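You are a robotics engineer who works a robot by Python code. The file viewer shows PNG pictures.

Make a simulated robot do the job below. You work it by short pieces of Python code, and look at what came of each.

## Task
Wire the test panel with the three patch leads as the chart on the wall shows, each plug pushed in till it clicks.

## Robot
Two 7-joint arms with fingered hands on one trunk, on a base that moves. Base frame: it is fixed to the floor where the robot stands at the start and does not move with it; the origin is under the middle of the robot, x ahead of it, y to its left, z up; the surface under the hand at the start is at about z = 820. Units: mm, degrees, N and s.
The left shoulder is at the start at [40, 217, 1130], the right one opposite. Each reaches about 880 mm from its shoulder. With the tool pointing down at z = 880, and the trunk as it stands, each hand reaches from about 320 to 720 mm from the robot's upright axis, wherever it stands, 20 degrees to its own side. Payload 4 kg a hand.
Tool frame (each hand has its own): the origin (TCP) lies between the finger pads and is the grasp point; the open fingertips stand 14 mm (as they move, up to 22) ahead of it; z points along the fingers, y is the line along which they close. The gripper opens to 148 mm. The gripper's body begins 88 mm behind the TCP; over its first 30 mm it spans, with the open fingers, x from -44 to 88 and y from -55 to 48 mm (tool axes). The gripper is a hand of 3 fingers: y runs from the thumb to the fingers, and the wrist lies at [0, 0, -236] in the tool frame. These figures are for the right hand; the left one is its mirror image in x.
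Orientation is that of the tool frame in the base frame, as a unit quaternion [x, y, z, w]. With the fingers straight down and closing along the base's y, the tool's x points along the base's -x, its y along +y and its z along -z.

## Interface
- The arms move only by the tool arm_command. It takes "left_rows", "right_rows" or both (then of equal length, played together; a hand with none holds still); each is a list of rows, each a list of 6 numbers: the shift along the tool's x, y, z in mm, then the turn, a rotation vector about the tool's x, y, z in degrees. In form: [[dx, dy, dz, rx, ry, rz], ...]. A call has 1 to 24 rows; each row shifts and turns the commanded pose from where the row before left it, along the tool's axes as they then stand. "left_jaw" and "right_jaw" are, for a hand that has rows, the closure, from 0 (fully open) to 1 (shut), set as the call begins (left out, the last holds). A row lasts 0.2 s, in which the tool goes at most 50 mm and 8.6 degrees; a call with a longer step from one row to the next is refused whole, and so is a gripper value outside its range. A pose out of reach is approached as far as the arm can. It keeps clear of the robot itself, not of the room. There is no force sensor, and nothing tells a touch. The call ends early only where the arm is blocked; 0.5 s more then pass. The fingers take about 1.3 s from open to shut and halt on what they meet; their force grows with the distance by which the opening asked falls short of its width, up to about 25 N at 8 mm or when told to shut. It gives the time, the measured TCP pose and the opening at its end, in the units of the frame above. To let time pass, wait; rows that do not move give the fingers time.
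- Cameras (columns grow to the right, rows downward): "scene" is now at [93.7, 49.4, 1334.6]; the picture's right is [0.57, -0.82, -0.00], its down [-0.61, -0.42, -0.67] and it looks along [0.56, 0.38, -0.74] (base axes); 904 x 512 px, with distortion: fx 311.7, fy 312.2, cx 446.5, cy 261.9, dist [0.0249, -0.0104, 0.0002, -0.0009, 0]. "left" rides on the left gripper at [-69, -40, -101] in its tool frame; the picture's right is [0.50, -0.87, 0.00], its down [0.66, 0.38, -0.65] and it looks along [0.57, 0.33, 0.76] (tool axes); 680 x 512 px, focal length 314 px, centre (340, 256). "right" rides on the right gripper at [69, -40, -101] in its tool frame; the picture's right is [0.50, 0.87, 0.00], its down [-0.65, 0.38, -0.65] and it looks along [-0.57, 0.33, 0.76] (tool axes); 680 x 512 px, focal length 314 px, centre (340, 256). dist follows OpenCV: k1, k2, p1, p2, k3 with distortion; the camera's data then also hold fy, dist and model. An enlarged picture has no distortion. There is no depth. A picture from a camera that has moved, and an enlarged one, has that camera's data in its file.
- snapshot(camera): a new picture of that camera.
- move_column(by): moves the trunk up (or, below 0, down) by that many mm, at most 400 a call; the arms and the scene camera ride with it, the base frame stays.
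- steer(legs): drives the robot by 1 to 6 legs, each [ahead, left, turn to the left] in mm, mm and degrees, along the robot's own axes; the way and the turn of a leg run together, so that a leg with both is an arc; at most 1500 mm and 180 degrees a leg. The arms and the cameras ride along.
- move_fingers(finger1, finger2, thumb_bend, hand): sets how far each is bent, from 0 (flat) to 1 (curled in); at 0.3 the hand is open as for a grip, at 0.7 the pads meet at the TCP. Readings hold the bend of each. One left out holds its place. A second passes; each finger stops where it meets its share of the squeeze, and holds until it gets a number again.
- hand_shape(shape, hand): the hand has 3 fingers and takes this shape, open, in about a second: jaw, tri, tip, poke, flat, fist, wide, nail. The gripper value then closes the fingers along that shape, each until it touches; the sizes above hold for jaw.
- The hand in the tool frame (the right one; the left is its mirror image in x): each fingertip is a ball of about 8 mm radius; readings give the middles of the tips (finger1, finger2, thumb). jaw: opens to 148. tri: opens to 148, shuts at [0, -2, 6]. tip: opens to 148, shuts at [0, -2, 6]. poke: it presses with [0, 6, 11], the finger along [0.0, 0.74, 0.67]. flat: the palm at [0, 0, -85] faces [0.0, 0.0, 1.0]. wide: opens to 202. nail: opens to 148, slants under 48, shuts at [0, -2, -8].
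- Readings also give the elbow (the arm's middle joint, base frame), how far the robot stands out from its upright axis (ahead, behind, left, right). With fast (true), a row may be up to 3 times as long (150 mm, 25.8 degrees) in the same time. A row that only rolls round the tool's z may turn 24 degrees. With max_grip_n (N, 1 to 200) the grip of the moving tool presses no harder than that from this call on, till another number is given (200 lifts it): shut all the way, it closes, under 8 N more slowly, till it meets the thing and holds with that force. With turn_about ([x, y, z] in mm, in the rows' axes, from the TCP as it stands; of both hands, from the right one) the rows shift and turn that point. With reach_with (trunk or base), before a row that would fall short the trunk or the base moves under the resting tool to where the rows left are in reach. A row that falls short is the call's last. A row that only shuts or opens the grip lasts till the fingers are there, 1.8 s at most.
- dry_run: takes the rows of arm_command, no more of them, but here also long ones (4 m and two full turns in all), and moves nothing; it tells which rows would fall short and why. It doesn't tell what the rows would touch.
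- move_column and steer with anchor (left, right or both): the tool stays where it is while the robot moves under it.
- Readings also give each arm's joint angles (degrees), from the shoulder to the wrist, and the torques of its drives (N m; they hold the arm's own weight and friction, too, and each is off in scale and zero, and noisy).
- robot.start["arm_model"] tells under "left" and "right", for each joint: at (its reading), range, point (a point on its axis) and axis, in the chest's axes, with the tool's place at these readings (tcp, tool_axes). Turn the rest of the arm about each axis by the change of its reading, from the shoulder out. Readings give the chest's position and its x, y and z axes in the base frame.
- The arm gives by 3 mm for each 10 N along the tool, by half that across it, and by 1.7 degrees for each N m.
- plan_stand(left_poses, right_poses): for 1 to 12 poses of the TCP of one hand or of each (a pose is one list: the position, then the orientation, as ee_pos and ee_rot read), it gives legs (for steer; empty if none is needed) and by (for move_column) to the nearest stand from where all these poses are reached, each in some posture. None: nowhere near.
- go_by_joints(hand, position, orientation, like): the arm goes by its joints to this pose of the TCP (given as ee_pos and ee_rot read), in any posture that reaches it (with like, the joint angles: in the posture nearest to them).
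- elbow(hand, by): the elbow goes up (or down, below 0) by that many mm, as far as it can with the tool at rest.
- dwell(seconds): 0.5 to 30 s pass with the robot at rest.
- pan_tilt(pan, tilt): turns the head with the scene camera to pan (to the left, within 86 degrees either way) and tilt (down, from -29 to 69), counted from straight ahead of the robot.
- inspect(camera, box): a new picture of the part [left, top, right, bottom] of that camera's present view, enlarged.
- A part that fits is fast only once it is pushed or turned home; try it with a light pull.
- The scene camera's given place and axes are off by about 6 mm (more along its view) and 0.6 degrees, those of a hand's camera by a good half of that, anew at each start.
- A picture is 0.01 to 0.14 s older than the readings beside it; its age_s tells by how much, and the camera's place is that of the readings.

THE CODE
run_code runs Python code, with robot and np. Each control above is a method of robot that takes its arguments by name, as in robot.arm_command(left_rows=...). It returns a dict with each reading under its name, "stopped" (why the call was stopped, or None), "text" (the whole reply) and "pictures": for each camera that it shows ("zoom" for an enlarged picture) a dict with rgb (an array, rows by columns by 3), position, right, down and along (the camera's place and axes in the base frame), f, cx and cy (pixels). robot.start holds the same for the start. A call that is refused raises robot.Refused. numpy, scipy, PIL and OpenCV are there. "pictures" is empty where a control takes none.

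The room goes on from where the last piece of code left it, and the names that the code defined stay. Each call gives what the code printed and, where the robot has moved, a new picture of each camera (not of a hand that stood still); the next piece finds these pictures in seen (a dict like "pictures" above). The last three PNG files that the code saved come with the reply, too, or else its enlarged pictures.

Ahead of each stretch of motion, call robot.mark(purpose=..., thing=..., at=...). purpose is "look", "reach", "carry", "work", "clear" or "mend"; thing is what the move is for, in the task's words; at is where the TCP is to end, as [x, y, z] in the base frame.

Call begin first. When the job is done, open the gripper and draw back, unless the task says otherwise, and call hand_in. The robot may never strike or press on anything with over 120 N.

Request:
begin()

```text
The code runs in /workdir/runs/start0.
t: 0.0
left_ee_pos: [46.8, 503.4, 1128.7]
left_ee_rot: [0.0, 1.0, -0.001, -0.001]
left_grip_width: 147.9
left_shape: jaw
left_bend: [0.3, 0.3, 0.3]
left_fingertips: [[-70.8, 41.1, 5.4], [70.8, 41.0, 6.1], [0.0, -81.5, 6.2]]
left_joint angles: [117.9, 30.5, 42.1, 122.3, 6.6, 127.4, 57.5]
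left_joint torques: [6.94, -5.75, -4.55, -2.83, -0.09, 0.07, 0.04]
left_elbow: [297.2, 419.7, 1294.0]
right_ee_pos: [451.8, 9.0, 1064.3]
right_ee_rot: [0.0, 1.0, -0.001, 0.0]
right_grip_width: 147.8
right_shape: jaw
right_bend: [0.3, 0.3, 0.3]
right_fingertips: [[70.9, 41.2, 5.7], [-71.0, 41.4, 6.2], [0.3, -81.5, 5.9]]
right_joint angles: [107.9, 11.2, -82.7, 91.3, -115.5, 124.2, 129.4]
right_joint torques: [12.75, 0.77, 6.0, -2.23, -0.21, 0.14, -0.23]
right_elbow: [385.5, -257.3, 1244.8]
trunk travel left (down, up): [-300.0, 206.0]
robot x, y, heading: [-2.2, 0.4, -0.1]
stands out: [535.0, 276.0, 565.0, 317.0]
chest position: [4.4, 0.7, 1128.2]
chest axes: [[1.0, 0.0, -0.0038], [0.0, 1.0, -0.0016], [0.0038, 0.0016, 1.0]]
head pan, tilt: [34.5, 47.3]
at 0 s; pictures: scene, right, left
```

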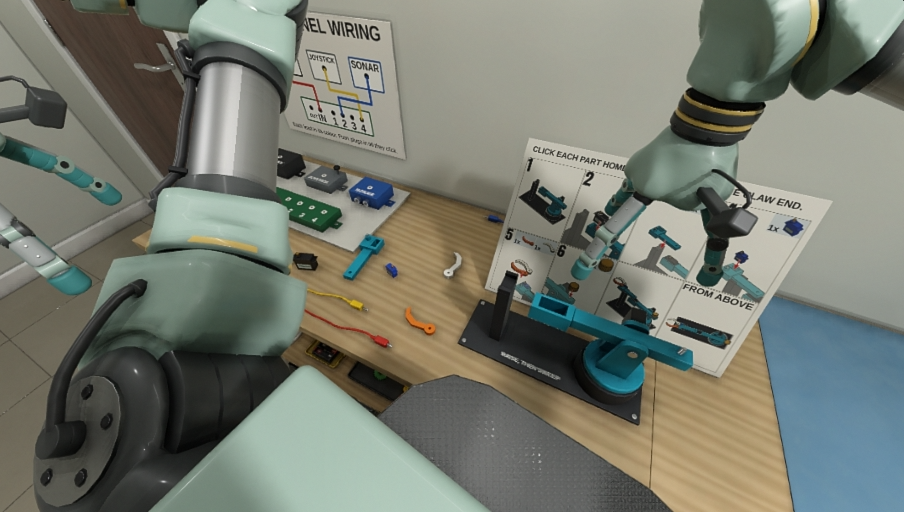

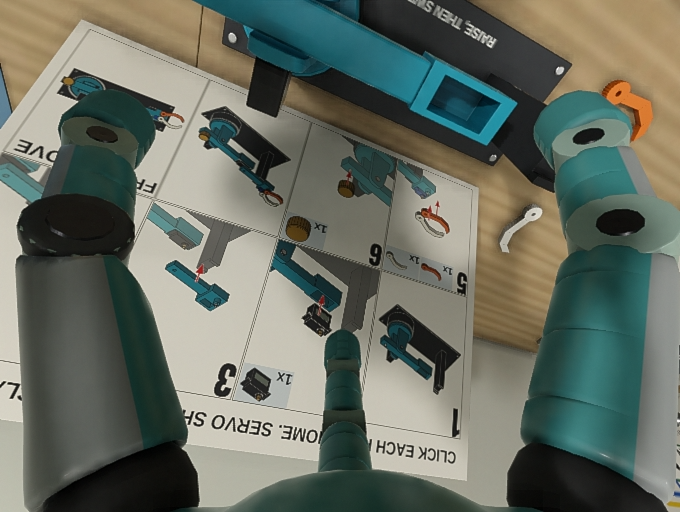

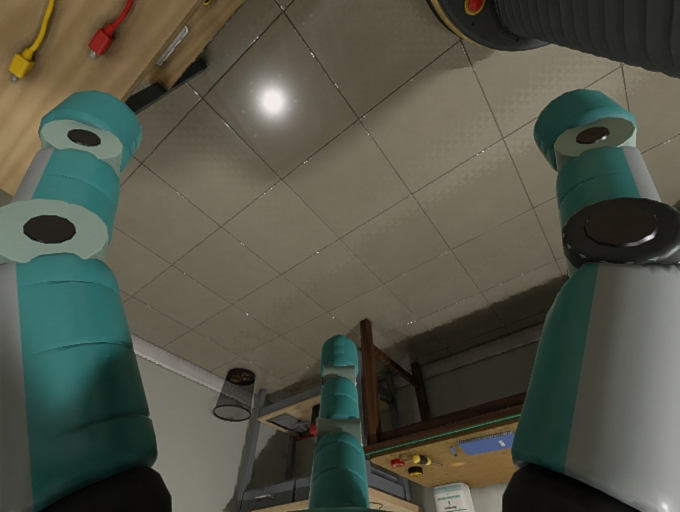

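```python
print(robot.start.keys())
for k,v in robot.start['pictures'].items():
    print(k,{a:b for a,b in v.items() if a!='rgb'})
print(robot.start['arm_model'])
r=robot.inspect(camera='scene',box=[270,0,430,170])
print(r['text'])
r=robot.inspect(camera='scene',box=[260,130,440,280])
r=robot.inspect(camera='scene',box=[270,240,470,400])
```

```text
dict_keys(['stopped', 'text', 't', 'left_ee_pos', 'left_ee_rot', 'left_grip_width', 'left_shape', 'left_bend', 'left_fingertips', 'left_joint angles', 'left_joint torques', 'left_elbow', 'right_ee_pos', 'right_ee_rot', 'right_grip_width', 'right_shape', 'right_bend', 'right_fingertips', 'right_joint angles', 'right_joint torques', 'right_elbow', 'trunk travel left (down, up)', 'robot x, y, heading', 'stands out', 'chest position', 'chest axes', 'head pan, tilt', 'pictures', 'arm_model'])
scene {'position': array([  93.7,   49.4, 1334.6]), 'right': array([ 5.664e-01, -8.242e-01, -8.000e-04]), 'down': array([-0.6085, -0.4176, -0.6748]), 'along': array([ 0.5558,  0.3826, -0.738 ]), 'f': 311.7, 'cx': 446.5, 'cy': 261.9, 'fy': 312.2, 'dist': array([ 0.0249, -0.0104,  0.0002, -0.0009,  0.    ]), 'model': 'radial', 'age_s': 0.042}
right {'position': array([ 384.3,  -29.4, 1164. ]), 'right': array([-0.5001,  0.866 ,  0.0009]), 'down': array([0.656 , 0.378 , 0.6533]), 'along': array([ 0.5654,  0.3273, -0.7571]), 'f': 314.2, 'cx': 340.0, 'cy': 256.0, 'age_s': 0.017}
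left {'position': array([ 116.8,  465.3, 1230.8]), 'right': array([-5.010e-01, -8.654e-01,  8.000e-04]), 'down': array([-0.6544,  0.3795,  0.6541]), 'along': array([-0.5664,  0.3271, -0.7564]), 'f': 314.2, 'cx': 340.0, 'cy': 256.0, 'age_s': 0.035}
{'left': {'at': [117.9, 30.52, 42.15, 122.29, 6.56, 127.42, 57.51], 'range': [[-66.0, 170.0], [-23.0, 147.0], [-147.0, 147.0], [2.0, 144.0], [-164.0, 164.0], [-164.0, 164.0], [-172.0, 172.0]], 'point': [[35.8, 144.6, 1.2], [35.8, 214.7, 1.3], [119.0, 270.3, 45.9], [293.7, 417.3, 164.7], [217.7, 458.7, 200.9], [37.2, 499.7, 238.7], [37.5, 499.9, 183.7]], 'axis': [[0.0, -1.0, -0.0016], [-0.4713, -0.0015, 0.882], [-0.7598, -0.5072, -0.4068], [0.0159, -0.64, 0.7682], [0.9553, -0.2171, -0.2005], [0.4623, -0.7321, 0.5004], [-0.006, -0.0035, 1.0]], 'slides': [False, False, False, False, False, False, False], 'tcp': [38.6, 500.6, 3.1], 'tool_axes': [[-1.0, -0.0002, -0.006], [-0.0002, 1.0, 0.0035], [0.006, 0.0035, -1.0]]}, 'right': {'at': [107.86, 11.2, -82.73, 91.29, -115.52, 124.23, 129.37], 'range': [[-66.0, 170.0], [-23.0, 147.0], [-147.0, 147.0], [2.0, 144.0], [-164.0, 164.0], [-164.0, 164.0], [-172.0, 172.0]], 'point': [[35.8, -148.3, 0.7], [35.8, -218.4, 0.6], [138.0, -239.8, 33.9], [380.7, -260.3, 117.1], [419.7, -178.7, 141.9], [443.0, 5.9, 174.9], [443.3, 6.0, 119.9]], 'axis': [[0.0, -1.0, -0.0016], [0.3102, 0.0016, -0.9507], [0.9326, -0.1948, 0.304], [-0.3311, -0.1256, 0.9352], [0.1229, 0.9769, 0.1747], [-0.5461, 0.6705, -0.5022], [0.0066, 0.0023, -1.0]], 'slides': [False, False, False, False, False, False, False], 'tcp': [444.5, 6.4, -60.8], 'tool_axes': [[-1.0, -0.0001, -0.0066], [-0.0001, 1.0, 0.0023], [0.0066, 0.0023, -1.0]]}}
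3.06 times; it has an f, cx and cy of its own
at 0 s; pictures: 002_zoom.png, 003_zoom.png, 004_zoom.png
```

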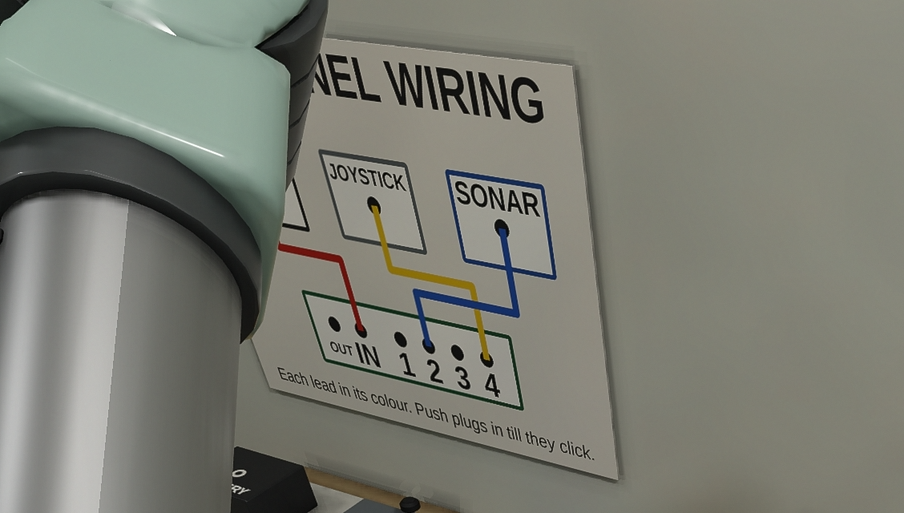

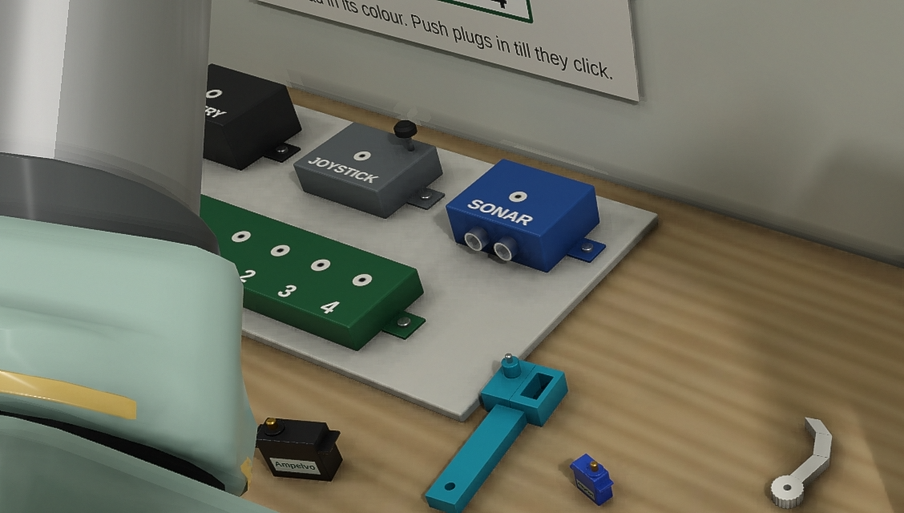

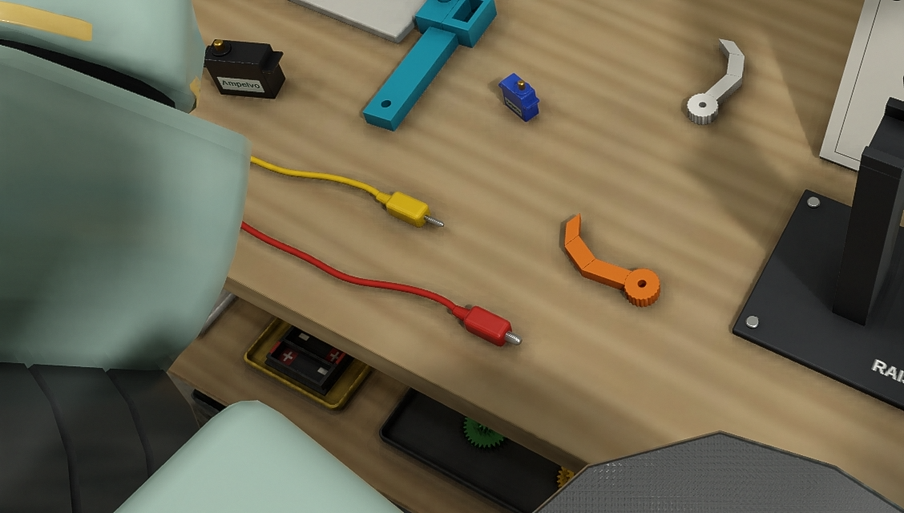

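```python
import cv2
from scipy.spatial.transform import Rotation as Rot
np.set_printoptions(precision=1,suppress=True,linewidth=150)
def ray(p,u,v):
    f=p['f'];fy=p.get('fy',f)
    if p.get('dist') is not None and np.any(p['dist']):
        K=np.array([[f,0,p['cx']],[0,fy,p['cy']],[0,0,1.]])
        x,y=cv2.undistortPoints(np.array([[[u,v]]],float),K,np.array(p['dist']))[0,0]
    else: x,y=(u-p['cx'])/f,(v-p['cy'])/fy
    d=x*np.array(p['right'])+y*np.array(p['down'])+np.array(p['along'])
    return np.array(p['position'],float),d/np.linalg.norm(d)
def onz(p,u,v,z=820):
    o,d=ray(p,u,v);return o+d*(z-o[2])/d[2]
def proj(p,X):
    X=np.array(X,float)-p['position']
    x,y,z=X@p['right'],X@p['down'],X@p['along']
    x/=z;y/=z
    if p.get('dist') is not None and np.any(p['dist']):
        k1,k2,p1,p2,k3=p['dist'];r2=x*x+y*y;s=1+k1*r2+k2*r2*r2+k3*r2**3
        x,y=x*s+2*p1*x*y+p2*(r2+2*x*x),y*s+p1*(r2+2*y*y)+2*p2*x*y
    return np.array([p['cx']+p['f']*x,p['cy']+p.get('fy',p['f'])*y])
def tri(obs):
    A=np.zeros((3,3));b=np.zeros(3);R=[]
    for p,u,v in obs:
        o,d=ray(p,u,v);M=np.eye(3)-np.outer(d,d);A+=M;b+=M@o;R.append((o,M))
    X=np.linalg.solve(A,b)
    return X,[round(float(np.linalg.norm(M@(X-o))),1) for o,M in R]
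S0=robot.start['pictures']['scene']
for n,(u,v,z) in dict(yel=(357,305,825),red=(381,342,825),blue=(495,218,825),p4=(335,213,845),sonar=(372,187,855),joy=(322,175,850),panelFR=(355,252,820),panelBR=(411,192,820),edge1=(295,332,820),edge2=(400,382,820),edgeL=(135,241,820),wall=(480,206,820),posterL=(487,288,820),posterR=(722,376,820),tableR=(758,300,820),baseFL=(459,342,820),baseFR=(640,422,820)).items():
    print(n,onz(S0,u,v,z))
r=robot.inspect(camera='scene',box=[440,170,560,290])
r=robot.inspect(camera='scene',box=[100,180,220,290])
r=robot.inspect(camera='scene',box=[700,250,900,450])
```

```text
yel [283.9 393.6 825. ]
red [251.3 300.4 825. ]
blue [671.5 297.4 825. ]
p4 [441.3 623.3 845. ]
sonar [565.  614.2 855. ]
joy [533.  775.3 850. ]
panelFR [387.7 507.  820. ]
panelBR [643.7 548.7 820. ]
edge1 [178.9 447.6 820. ]
edge2 [217.  227.6 820. ]
edgeL [123.  955.9 820. ]
wall [698.5 356.8 820. ]
posterL [468.4 205.3 820. ]
posterR [ 529.2 -206.4  820. ]
tableR [ 747.6 -252.9  820. ]
baseFL [332.5 186.5 820. ]
baseFR [ 377.2 -110.5  820. ]
at 0 s; pictures: 005_zoom.png, 006_zoom.png, 007_zoom.png
```

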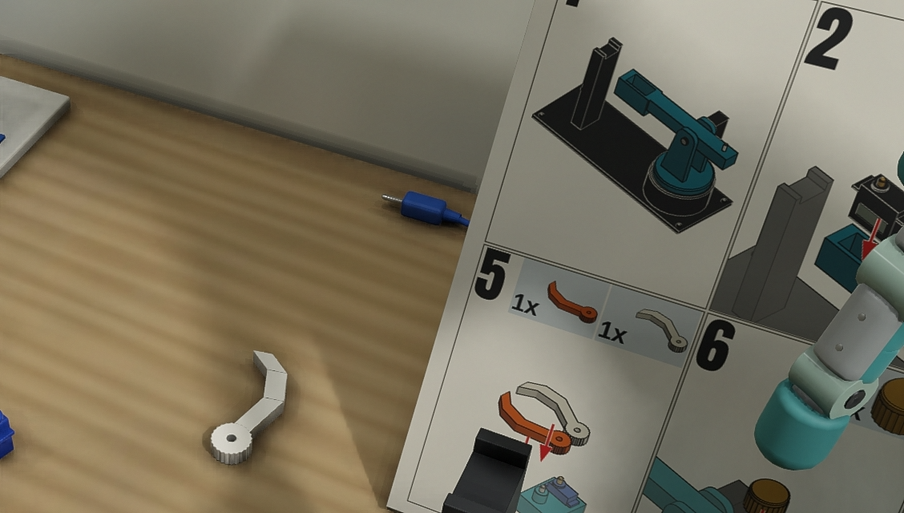

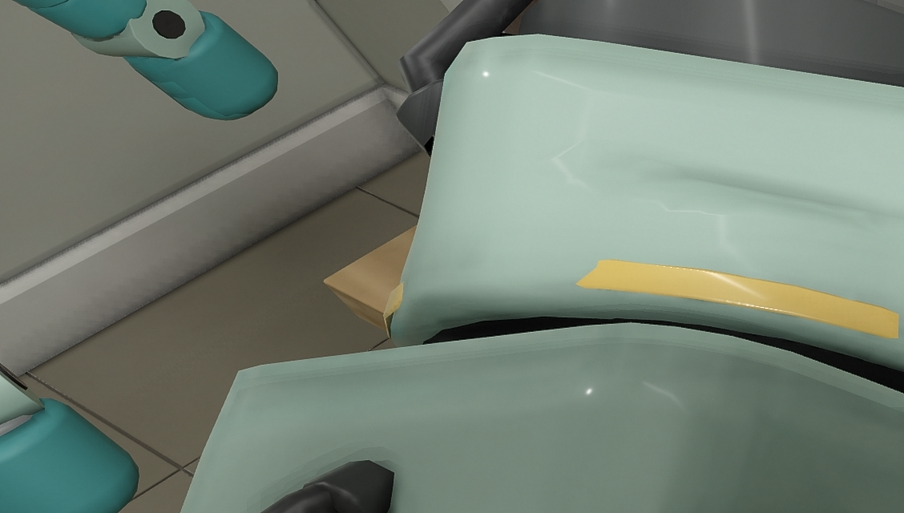

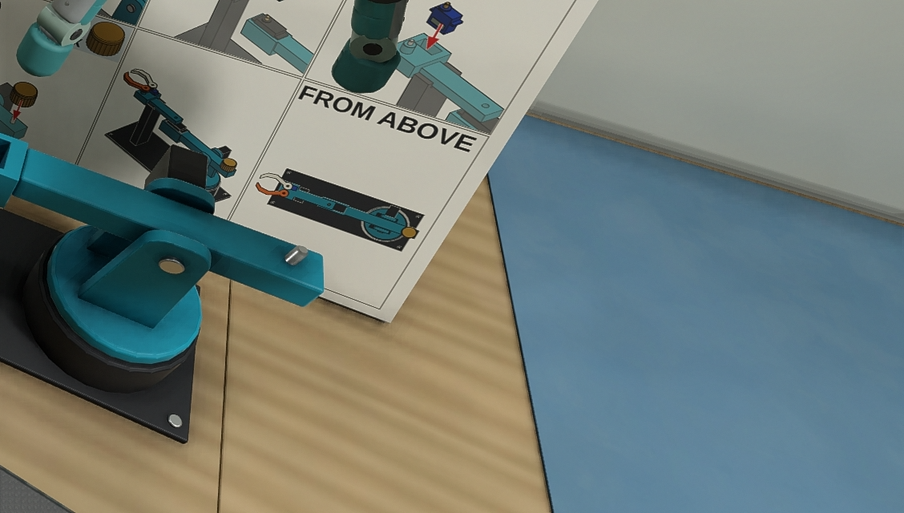

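```python
Z1=robot.inspect(camera='scene',box=[335,285,405,355]);print(Z1['text'])
Z1=Z1['pictures']['zoom']
Z2=robot.inspect(camera='left',box=[0,5,130,90]);print(Z2['text'])
Z2=Z2['pictures']['zoom']
print({a:b for a,b in Z1.items() if a!='rgb'});print({a:b for a,b in Z2.items() if a!='rgb'})
```

```text
7.35 times; it has an f, cx and cy of its own
5.23 times; it has an f, cx and cy of its own
{'position': array([  93.7,   49.4, 1334.6]), 'right': array([ 0.6, -0.8, -0. ]), 'down': array([-0.6, -0.4, -0.7]), 'along': array([ 0.6,  0.4, -0.7]), 'f': 2292.1, 'cx': 1012.4, 'cy': -169.0, 'age_s': 0.042}
{'position': array([ 116.8,  465.3, 1230.8]), 'right': array([-0.5, -0.9,  0. ]), 'down': array([-0.7,  0.4,  0.7]), 'along': array([-0.6,  0.3, -0.8]), 'f': 1643.5, 'cx': 1778.5, 'cy': 1339.1, 'age_s': 0.035}
at 0 s; pictures: 008_zoom.png, 009_zoom.png
```

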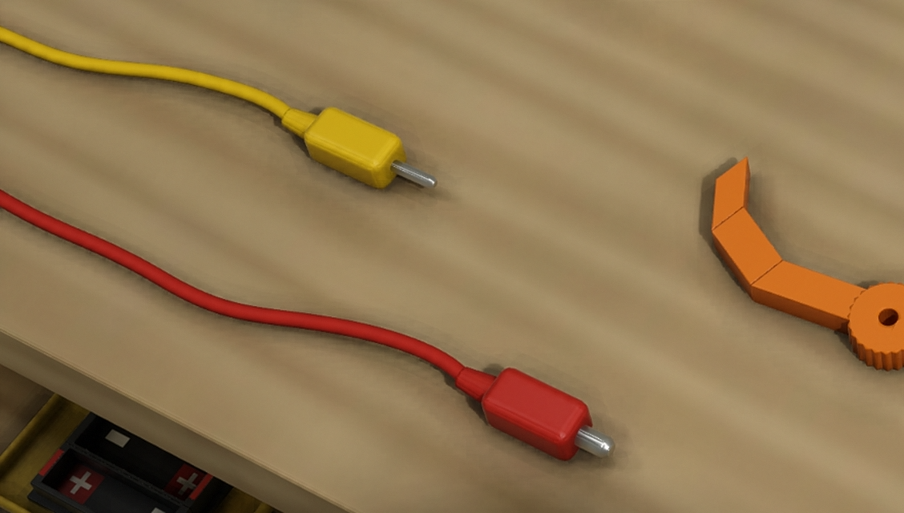

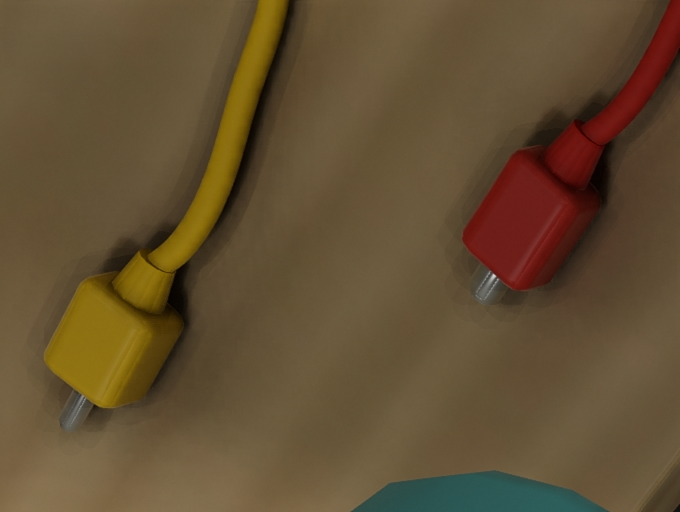

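```python
np.set_printoptions(precision=2,suppress=True,linewidth=150)
print('ytip',tri([(Z1,436,185),(Z2,68,428)]))
print('yboot',tri([(Z1,286,116),(Z2,157,260)]))
print('rtip',tri([(Z1,611,450),(Z2,484,300)]))
print('rboot',tri([(Z1,460,376),(Z2,594,132)]))
for n,P,pts,z in [('ytop',Z1,[(326,107),(402,137),(380,168),(305,137)],834),('rtop',Z1,[(506,367),(588,404),(565,438),(482,402)],834),('ytop2',Z2,[(88,276),(150,322),(108,402),(44,357)],834),('rtop2',Z2,[(518,150),(572,192),(516,282),(463,238)],834)]:
    Q=np.array([onz(P,u,v,z) for u,v in pts]);print(n,Q[:,:2].tolist(),np.linalg.norm(Q-np.roll(Q,1,0),axis=1))
print(onz(Z1,436,185,827),onz(Z1,394,167,827),onz(Z1,286,116,827))
print(onz(Z1,611,450,827),onz(Z1,580,437,827),onz(Z1,460,376,827))
```

```text
ytip (array([-219.37, -511.14, 2272.21]), [42.0, 42.0])
yboot (array([ -672.63, -1509.21,  3624.83]), [91.3, 91.3])
rtip (array([-218.48, -444.73, 2535.43]), [74.4, 74.4])
rboot (array([ -99.7 , -172.9 , 2078.91]), [156.4, 156.4])
ytop [[284.9587481936758, 403.37861172198177], [289.45244431631795, 379.760954074386], [279.1461115012248, 377.5151931453262], [274.96586717161927, 400.8663342806676]] [10.3  24.04 10.55 23.72]
rtop [[254.88054670409946, 310.4466992788997], [258.7039640737981, 287.2970427279649], [248.86920571815278, 285.8348547184163], [244.63706007236516, 308.7250690180676]] [10.39 23.46  9.94 23.28]
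ytop2 [[241.9343348512138, 791.9867762048591], [231.20051580449814, 789.6212415258564], [227.73267168466032, 813.0026240853585], [238.9345270286416, 815.625094551705]] [23.83 10.99 23.64 11.5 ]
rtop2 [[210.75895253994187, 696.3144879865032], [201.20448880269956, 693.3752736208592], [197.44737160937035, 717.2432576681252], [207.4437037262567, 719.4384195869478]] [23.36 10.   24.16 10.23]
[286.24 366.11 827.  ] [284.06 379.27 827.  ] [279.43 415.05 827.  ]
[254.95 277.88 827.  ] [253.29 286.33 827.  ] [248.88 321.74 827.  ]
at 0 s; pictures: none, as the robot has not moved
```

```python
Z=robot.inspect(camera='scene',box=[555,160,775,300])['pictures']['zoom']
def TR(r,h): return np.array(r[h+'_ee_pos'],float),Rot.from_quat(r[h+'_ee_rot']).as_matrix()
from PIL import Image
def draw_tips(P,r,h,name):
    im=P['rgb'].copy()
    t,R=TR(r,h)
    for tip in r[h+'_fingertips']:
        X=t+R@np.array(tip);c=proj(P,X);d=(X-P['position'])@P['along']
        cv2.circle(im,tuple(int(x) for x in c),int(8*P['f']/d),(255,0,0),1)
    Image.fromarray(im).save(name)
draw_tips(Z,robot.start,'right','a.png')
Z=robot.inspect(camera='scene',box=[0,130,150,310])['pictures']['zoom']
draw_tips(Z,robot.start,'left','b.png')
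draw_tips(robot.start['pictures']['left'],robot.start,'left','c.png')
```

```text
at 0 s; pictures: a.png, b.png, c.png
```

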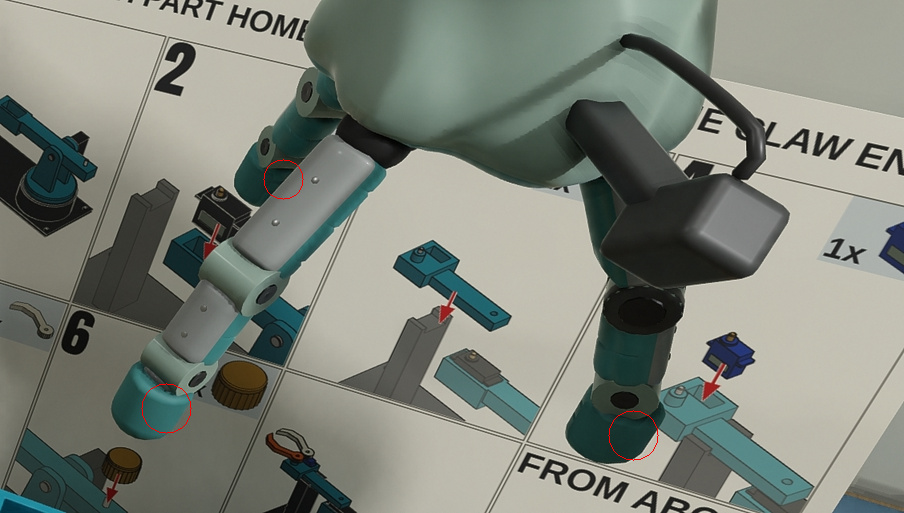

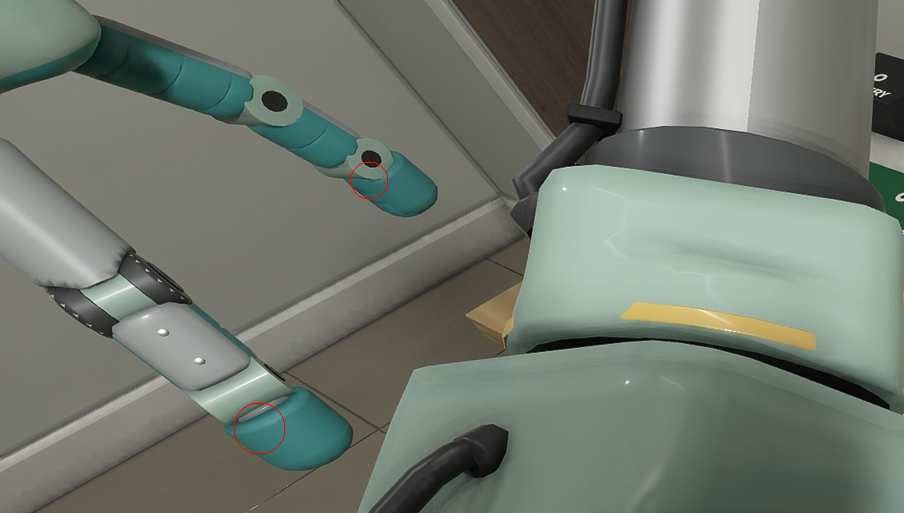

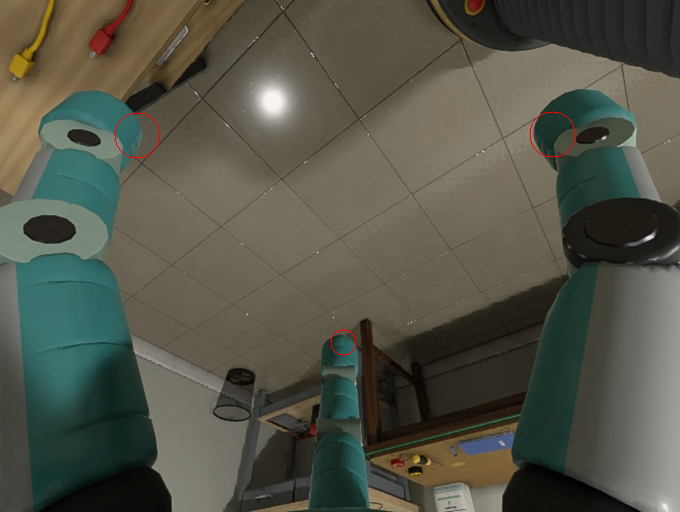

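```python
L0=robot.start['pictures']['left']
Z=robot.inspect(camera='left',box=[90,0,290,150])['pictures']['zoom']
Zb=robot.inspect(camera='left',box=[400,0,680,120])['pictures']['zoom']
Zc=robot.inspect(camera='scene',box=[275,325,415,425])['pictures']['zoom']
for px in [(203,65,0),(135,100,0),(428,5,100),(465,42,100),(520,50,100),(0,190,820),(215,0,820),(130,88,820),(238,415,0),(372,445,0),(420,400,0)]:
    print(px,onz(L0,*px))
```

```text
(203, 65, 0) [169.96 970.41   0.  ]
(135, 100, 0) [ 213.96 1265.57    0.  ]
(428, 5, 100) [-45.87 272.12 100.  ]
(465, 42, 100) [-184.36  205.88  100.  ]
(520, 50, 100) [-288.23   66.84  100.  ]
(0, 190, 820) [ 168.78 1008.88  820.  ]
(215, 0, 820) [169.71 580.67 820.  ]
(130, 88, 820) [160.73 726.1  820.  ]
(238, 415, 0) [-2008.24  2778.78     0.  ]
(372, 445, 0) [-3312.68  2050.16     0.  ]
(420, 400, 0) [-2563.34  1222.21     0.  ]
at 0 s; pictures: 012_zoom.png, 013_zoom.png, 014_zoom.png
```

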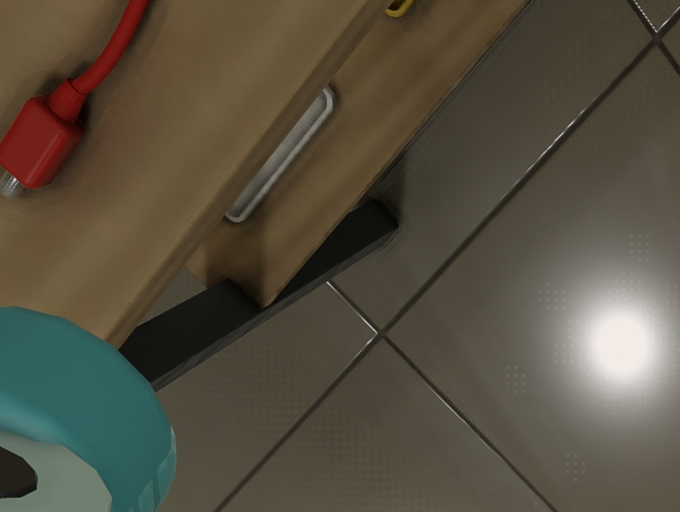

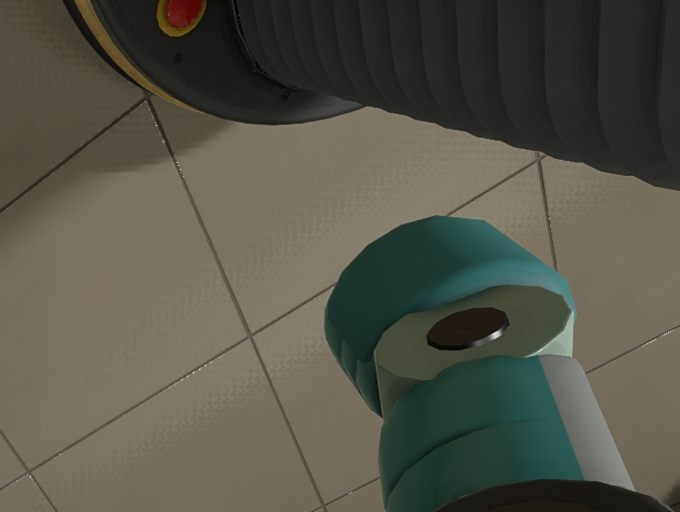

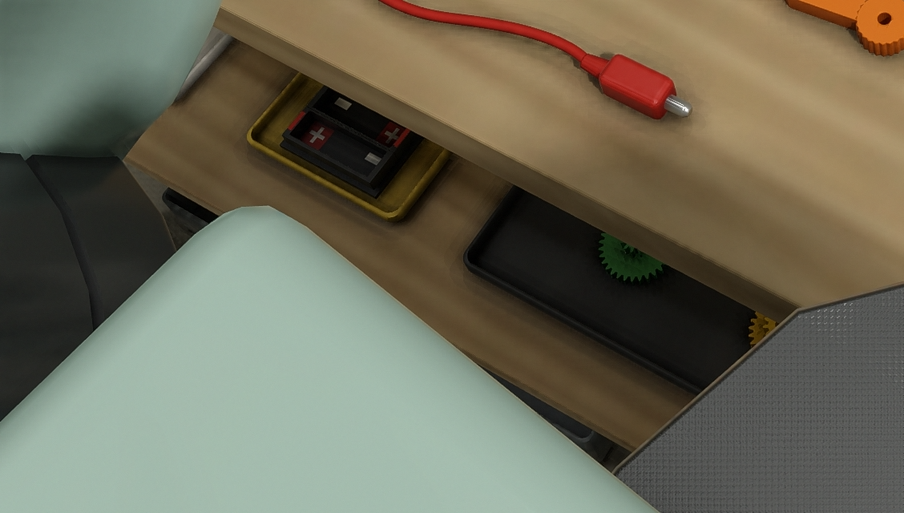

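```python
def hd(a,b): d=b-a; return np.degrees(np.arctan2(-d[0],d[1]))
a,b=onz(Zc,800,308),onz(Zc,222,8);print(a,b,hd(a,b))
for z in (150,200,250,300,400):
    a,b=onz(Zc,640,450,z),onz(Zc,127,160,z);print(z,a,b,hd(a,b), 'left cam',onz(Z,265,306,z),onz(Z,528,2,z),hd(onz(Z,528,2,z),onz(Z,265,306,z)))
a,b=onz(Z,380,0),onz(Z,108,335);print(a,b,hd(a,b))
AM=robot.start['arm_model']
def fk(h,q,full=False):
    m=AM[h];R=np.eye(3);t=np.zeros(3);pts=[];axs=[]
    for i in range(7):
        p=np.array(m['point'][i]);a=np.array(m['axis'][i]);a=a/np.linalg.norm(a)
        pts.append(R@p+t);axs.append(R@a)
        Ri=Rot.from_rotvec(a*np.radians(q[i]-m['at'][i])).as_matrix()
        t=R@(p-Ri@p)+t;R=R@Ri
    P=R@np.array(m['tcp'])+t;O=R@np.array(m['tool_axes']).T
    return (P,O,np.array(pts),np.array(axs)) if full else (P,O)
for h in ('left','right'):
    print(h,fk(h,[0,0,0,0,0,0,0],True))
```

```text
[225.64 206.89 820.  ] [191.78 449.04 820.  ] 7.959337584757844
150 [257.73 441.94 150.  ] [189.66 918.66 150.  ] 8.126326760810194 left cam [ 169.42 1054.03  150.  ] [214.58 699.74 150.  ] 7.263383187016643
200 [250.8  425.37 200.  ] [185.61 881.97 200.  ] 8.126326760810187 left cam [ 166.99 1026.79  200.  ] [210.06 688.89 200.  ] 7.263383187016651
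250 [243.88 408.8  250.  ] [181.56 845.28 250.  ] 8.126326760810194 left cam [164.56 999.55 250.  ] [205.53 678.05 250.  ] 7.263383187016649
300 [236.96 392.24 300.  ] [177.5  808.59 300.  ] 8.126326760810189 left cam [162.12 972.32 300.  ] [201.01 667.2  300.  ] 7.263383187016654
400 [223.11 359.1  400.  ] [169.4  735.21 400.  ] 8.126326760810194 left cam [157.25 917.85 400.  ] [191.96 645.51 400.  ] 7.263383187016651
[176.43 592.28 820.  ] [158.28 744.77 820.  ] 6.784601876321732
left (array([  39.17,  216.14, -877.23]), array([[ 0.,  1.,  0.],
       [ 1., -0.,  0.],
       [ 0.,  0., -1.]]), array([[  35.8 ,  144.6 ,    1.2 ],
       [  35.79,  214.7 ,    1.32],
       [  36.25,  214.91, -108.24],
       [  67.23,  215.35, -363.74],
       [  37.46,  215.39, -452.71],
       [  38.24,  215.76, -641.62],
       [  38.42,  215.87, -696.62]]), array([[ 0.  , -1.  , -0.  ],
       [ 1.  , -0.  ,  0.  ],
       [-0.  , -0.  ,  1.  ],
       [-0.  , -1.  , -0.  ],
       [-0.  , -0.  ,  1.  ],
       [-0.  , -0.87,  0.5 ],
       [-0.  , -0.  ,  1.  ]]))
right (array([  39.29, -217.14, -878.14]), array([[ 0.,  1.,  0.],
       [ 1., -0.,  0.],
       [ 0.,  0., -1.]]), array([[  35.8 , -148.3 ,    0.7 ],
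       [  35.81, -218.4 ,    0.58],
       [  36.2 , -218.28, -109.01],
       [  67.27, -217.92, -364.51],
       [  37.58, -217.82, -453.47],
       [  38.35, -217.49, -642.44],
       [  38.62, -217.42, -697.44]]), array([[ 0.  , -1.  , -0.  ],
       [-1.  ,  0.  , -0.  ],
       [ 0.  ,  0.  , -1.  ],
       [ 0.  , -1.  , -0.  ],
       [ 0.  ,  0.  , -1.  ],
       [ 0.  , -0.87, -0.5 ],
       [ 0.  ,  0.  , -1.  ]]))
at 0 s; pictures: none, as the robot has not moved
```

```python
TH=np.radians(7.6)
U=np.array([np.cos(TH),np.sin(TH),0]);V=np.array([-np.sin(TH),np.cos(TH),0]);W=np.array([0,0,1.])
B=np.array([U,V,W]).T   # table->base
def tb(X): return B.T@np.array(X,float)
def bs(X): return B@np.array(X,float)
def onplane(p,u,v,n,c):
    o,d=ray(p,u,v);return o+d*(c-o@n)/(d@n)
R0=robot.start['pictures']['right']
print('poster TL',tb(tri([(S0,529,139),(R0,467,481)])[0]),tri([(S0,529,139),(R0,467,481)])[1])
print('poster BL',tb(tri([(S0,486,289),(R0,478,187)])[0]),tri([(S0,486,289),(R0,478,187)])[1])
print('poster BR',tb(tri([(S0,722,376),(R0,83,19)])[0]),tri([(S0,722,376),(R0,83,19)])[1])
print('white claw',tb(tri([(S0,449,272),(R0,534,213)])[0]))
print('col top',tb(onplane(S0,512,273,V,tb(onz(S0,500,332,826))[1])))
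for px in [(100,250),(150,203),(30,290)]: print(tb(onz(S0,*px,0)))
for px in [(480,206),(758,298),(904,335),(420,191)]: print('wall',tb(onz(S0,*px)))
print('blue',tb(onz(S0,495,218,827)))
```

```text
poster TL [ 630.9   144.34 1082.34] [4.6, 4.6]
poster BL [482.28 140.91 828.04] [0.3, 0.3]
poster BR [ 473.55 -258.11  851.62] [2.3, 2.3]
white claw [484.06 226.06 833.21]
col top [ 381.53   81.24 1015.19]
[ 347.4  2460.17    0.  ]
[ 755.11 2659.4     0.  ]
[  12.26 2465.65    0.  ]
wall [739.52 261.28 820.  ]
wall [ 713.44 -350.25  820.  ]
wall [ 737.46 -583.63  820.  ]
wall [726.21 438.65 820.  ]
blue [702.56 205.34 827.  ]
at 0 s; pictures: none, as the robot has not moved
```

```python
Z=robot.inspect(camera='scene',box=[450,255,590,355])['pictures']['zoom']
```

```text
at 0 s; pictures: 015_zoom.png
```

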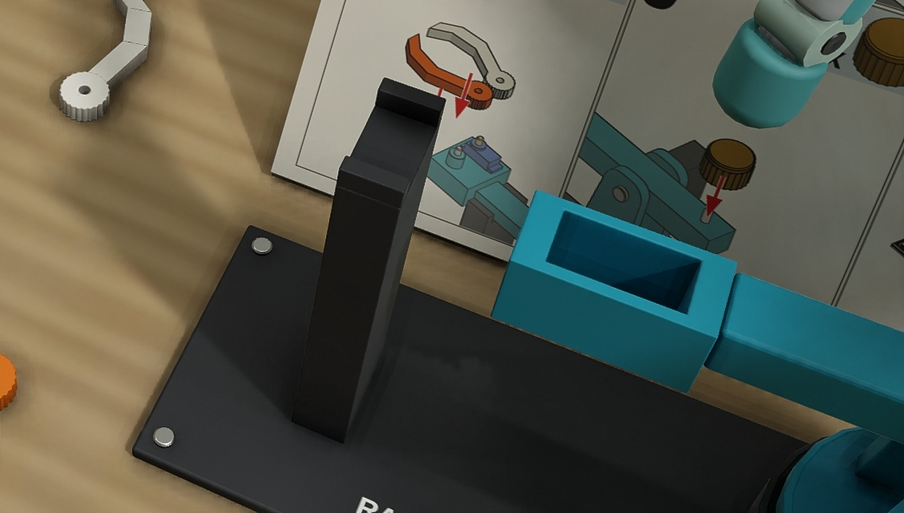

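```python
b=onz(Z,344,441,826);top=onplane(Z,404,180,U,b@U);print(tb(b),tb(top))
if top[2]<1000:
    robot.mark(purpose='reach',thing='test panel and patch leads',at=[350,620,1064])
    r=robot.steer(legs=[[-62,560,7.7]])
    print(r['text'])
```

```text
[385.45  76.73 826.  ] [385.45  78.3  974.66]
t: 3.6
left_ee_pos: [-117.9, 1058.0, 1129.8]
left_ee_rot: [-0.066, 0.998, 0.0, 0.0]
left_grip_width: 147.9
left_shape: jaw
left_bend: [0.3, 0.3, 0.3]
left_fingertips: [[-70.8, 41.1, 5.4], [70.8, 41.0, 6.1], [0.0, -81.5, 6.2]]
left_joint angles: [117.9, 30.4, 42.1, 122.4, 6.5, 127.4, 57.5]
left_joint torques: [6.8, -5.15, -4.42, -2.95, 0.02, 0.13, 0.08]
left_elbow: [143.4, 1008.4, 1291.7]
right_ee_pos: [349.1, 621.0, 1064.6]
right_ee_rot: [-0.065, 0.998, 0.0, -0.001]
right_grip_width: 147.8
right_shape: jaw
right_bend: [0.3, 0.3, 0.3]
right_fingertips: [[70.9, 41.2, 5.7], [-71.0, 41.4, 6.2], [0.3, -81.5, 5.9]]
right_joint angles: [107.8, 11.3, -82.8, 91.3, -115.5, 124.3, 129.3]
right_joint torques: [13.15, 0.53, 6.19, -3.04, -0.42, 0.3, -0.22]
right_elbow: [316.4, 343.3, 1242.4]
trunk travel left (down, up): [-300.0, 206.0]
robot x, y, heading: [-101.4, 559.8, 7.5]
stands out: [535.0, 276.0, 563.0, 319.0]
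chest position: [-93.3, 555.6, 1128.6]
chest axes: [[0.9915, 0.1299, -0.0036], [-0.1299, 0.9915, -0.0007], [0.0035, 0.0011, 1.0]]
head pan, tilt: [34.5, 47.3]
at 4 s; pictures: scene, right, left
```

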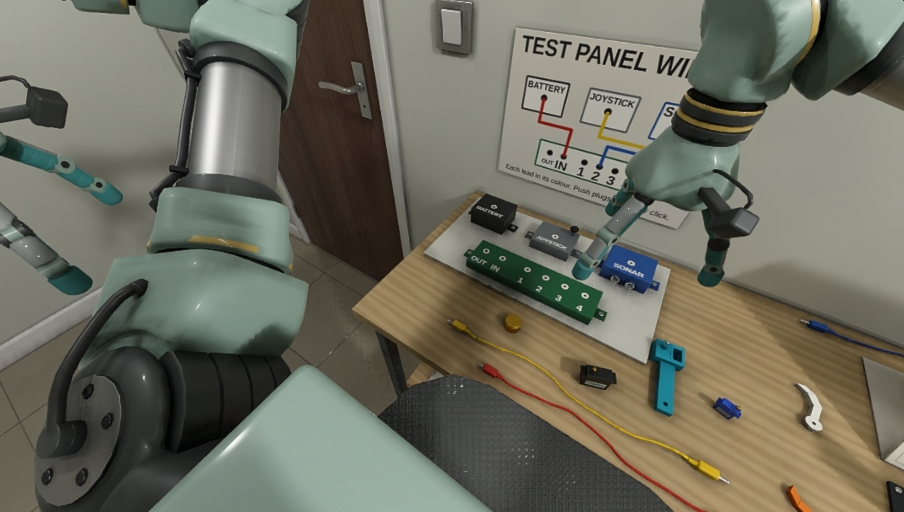

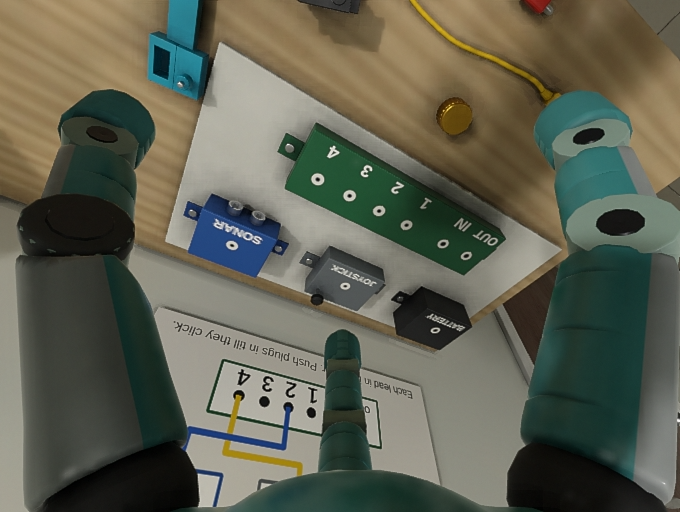

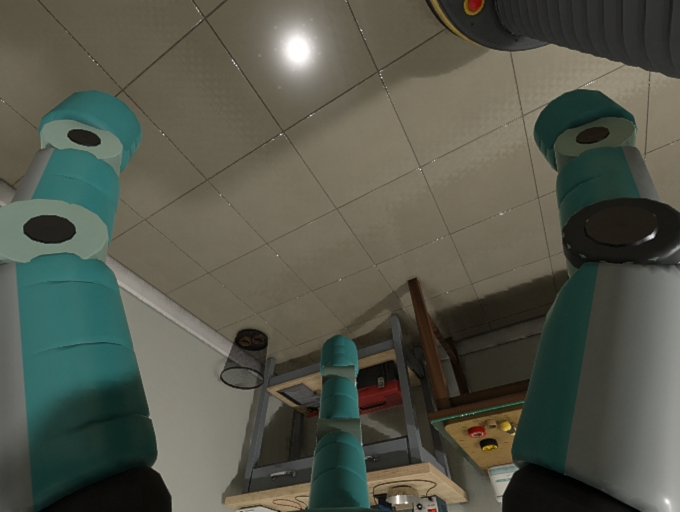

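```python
S1=seen['scene'];R1=seen['right'];r1=r
Za=robot.inspect(camera='scene',box=[490,20,720,230])['pictures']['zoom']
Zs=robot.inspect(camera='scene',box=[440,190,680,330])['pictures']['zoom']
Zr=robot.inspect(camera='right',box=[190,110,510,350])['pictures']['zoom']
```

```text
at 4 s; pictures: 018_zoom.png, 019_zoom.png, 020_zoom.png
```

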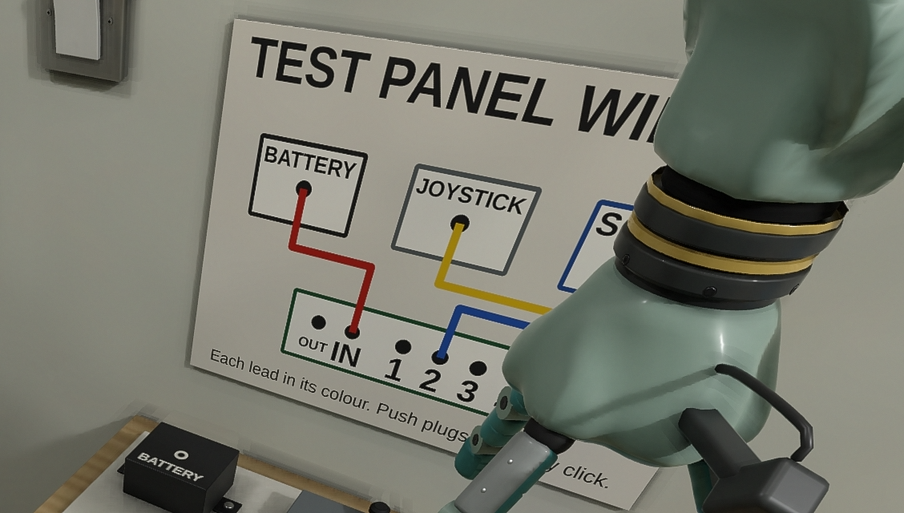

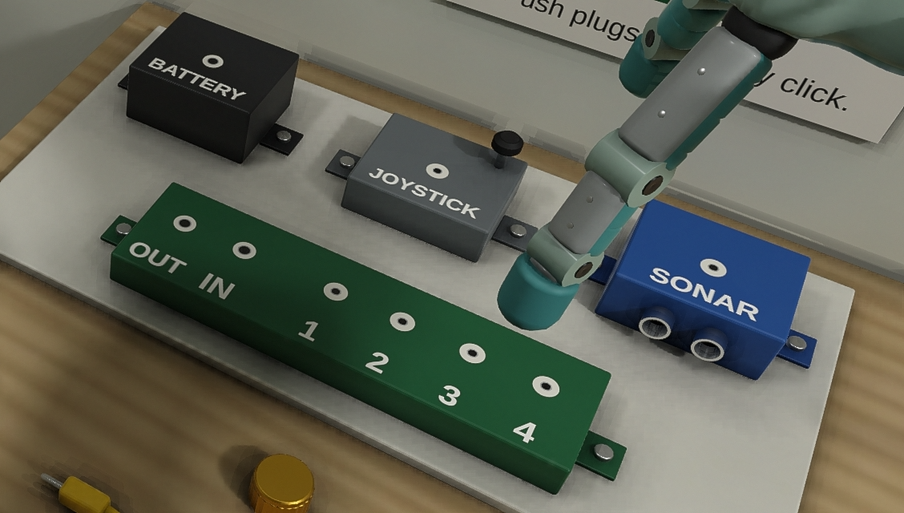

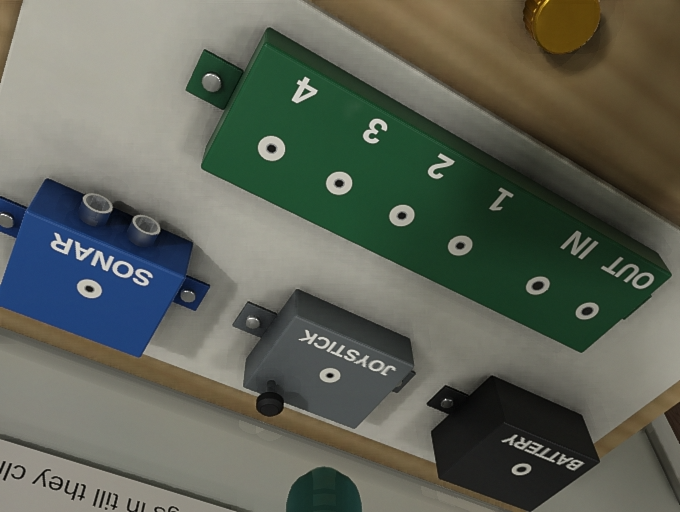

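```python
np.set_printoptions(precision=1,suppress=True,linewidth=150)
px={'OUT':((184.5,223.5),(587,311)),'IN':((244.5,250),(538,285.5)),'1':((336,291.5),(461,245)),'2':((402.5,321.5),(402,215.5)),'3':((472.5,353),(339,183)),'4':((546,386),(271,148.5)),'BAT':((213,61),(521.5,469)),'JOY':((437.5,171),(330,375.5)),'SON':((713,267.5),(89,288.5)),'stick':((507,141),(269,403)),'scr4':((604,452),(211,82))}
SK={}
for k,(a,b) in px.items():
    X,e=tri([(Zs,*a),(Zr,*b)]);SK[k]=X;print(k,tb(X),e)
for k,a,b in [('panelFR',(646,363),(219,42)),('knob',(513,320),(456,117)),('tealpin',(664,343),(182,85)),('R2tip',(480,365),(551,12)),('panelFL',(424,252),(563,250)),('panelBR',(670,267),(165,241))]:
    X,e=tri([(S1,*a),(R1,*b)]);print(k,tb(X),e)
robot.mark(purpose='look',thing='patch leads and test panel',at=r1['right_ee_pos'])
r=robot.pan_tilt(pan=0,tilt=50)
```

```text
OUT [511.3 808.  849.1] [0.0, 0.0]
IN [511.4 768.1 849.2] [0.5, 0.5]
1 [511.5 710.5 848.9] [1.1, 1.1]
2 [513.  671.  847.2] [1.6, 1.6]
3 [513.5 630.9 846.6] [2.3, 2.3]
4 [513.9 590.6 846.4] [2.9, 2.9]
BAT [637.6 859.5 867.6] [1.0, 1.0]
JOY [645.  701.6 844.1] [0.2, 0.2]
SON [658.3 537.1 840.2] [3.3, 3.3]
stick [679.3 673.  856.7] [1.3, 1.3]
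scr4 [503.8 551.  830.5] [3.6, 3.6]
panelFR [444.1 461.8 837.4] [4.8, 4.8]
knob [389.8 680.5 840. ] [4.0, 4.0]
tealpin [487.2 447.4 853.4] [6.3, 6.3]
R2tip [287.  691.1 832. ] [1.1, 1.1]
panelFL [445.3 929.2 832.7] [0.4, 0.4]
panelBR [695.8 463.1 838.1] [6.9, 6.9]
at 5 s; pictures: scene
```

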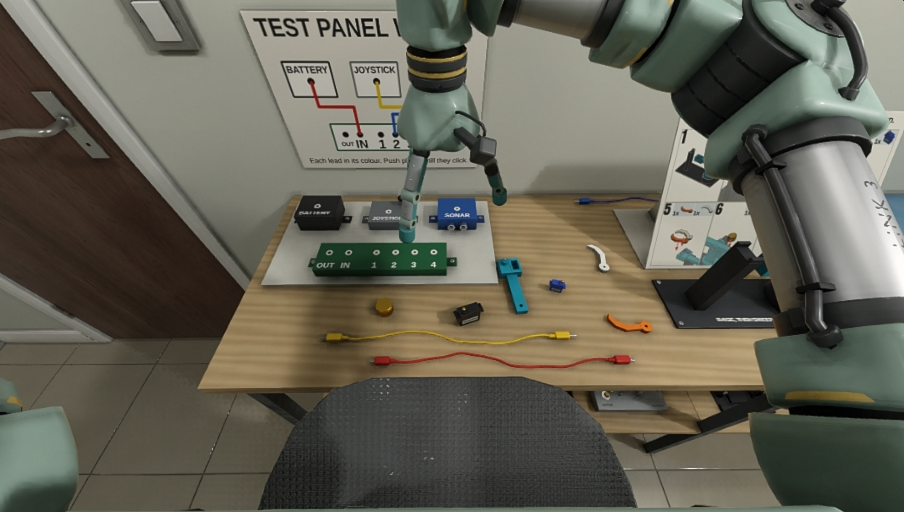

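```python
S2=seen['scene'];r2=r
Zb2=robot.inspect(camera='scene',box=[555,165,695,275])['pictures']['zoom']
Zl2=robot.inspect(camera='scene',box=[300,290,450,375])['pictures']['zoom']
Zr2=robot.inspect(camera='scene',box=[520,295,670,380])['pictures']['zoom']
print({a:b for a,b in S2.items() if a!='rgb'},r['head pan, tilt'])
```

```text
{'position': array([   6.3,  570. , 1330.9]), 'right': array([ 0.1, -1. ,  0. ]), 'down': array([-0.8, -0.1, -0.6]), 'along': array([ 0.6,  0.1, -0.8]), 'f': 311.7, 'cx': 446.5, 'cy': 261.9, 'fy': 312.2, 'dist': array([ 0., -0.,  0., -0.,  0.]), 'model': 'radial', 'age_s': 0.038} [0.1, 50.0]
at 5 s; pictures: 023_zoom.png, 024_zoom.png, 025_zoom.png
```

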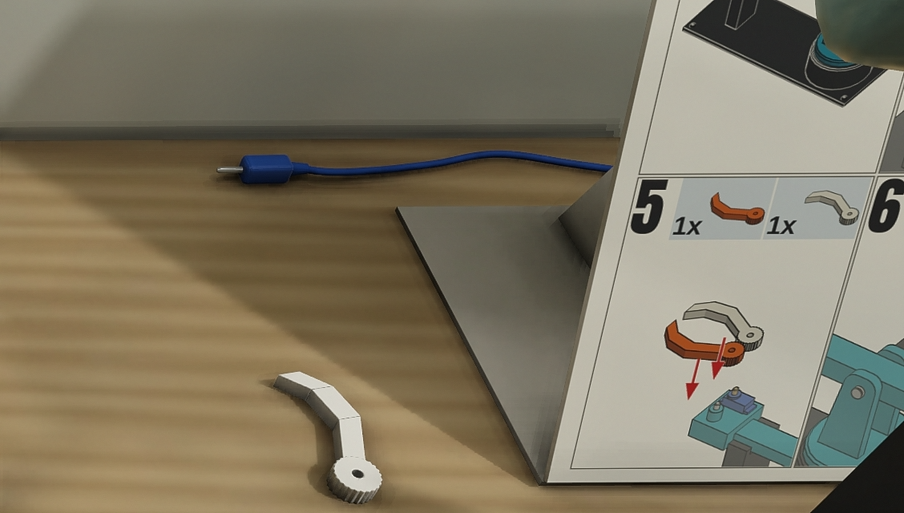

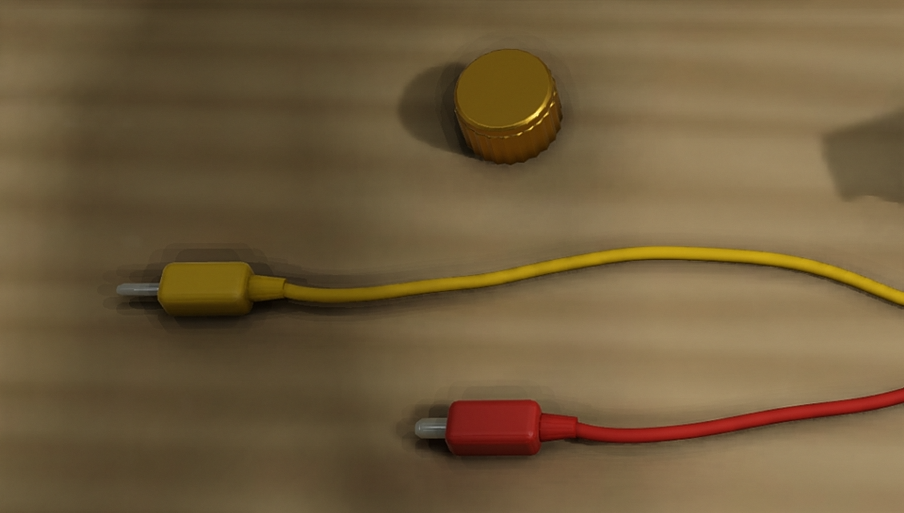

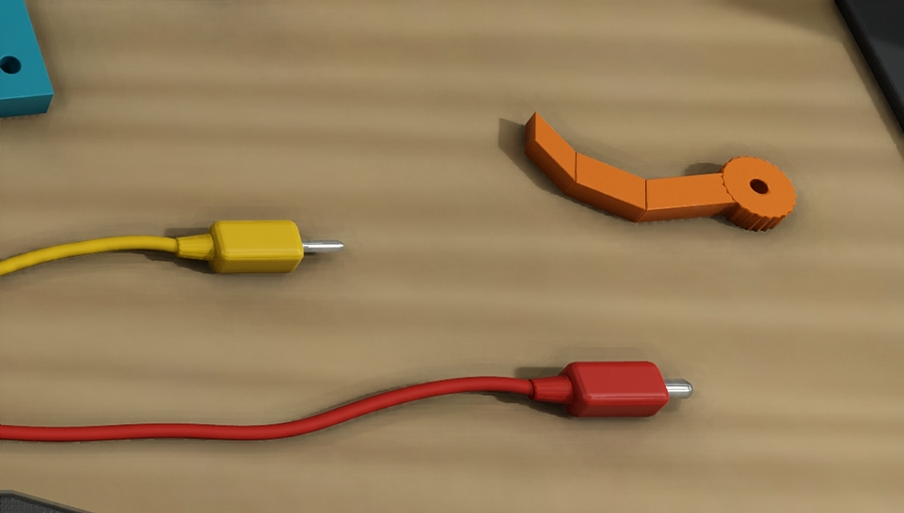

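```python
Zp2=robot.inspect(camera='scene',box=[255,180,405,295])['pictures']['zoom']
Zq2=robot.inspect(camera='scene',box=[385,180,535,295])['pictures']['zoom']
Zr3=robot.inspect(camera='right',box=[280,140,390,222])['pictures']['zoom']
```

```text
at 5 s; pictures: 026_zoom.png, 027_zoom.png, 028_zoom.png
```

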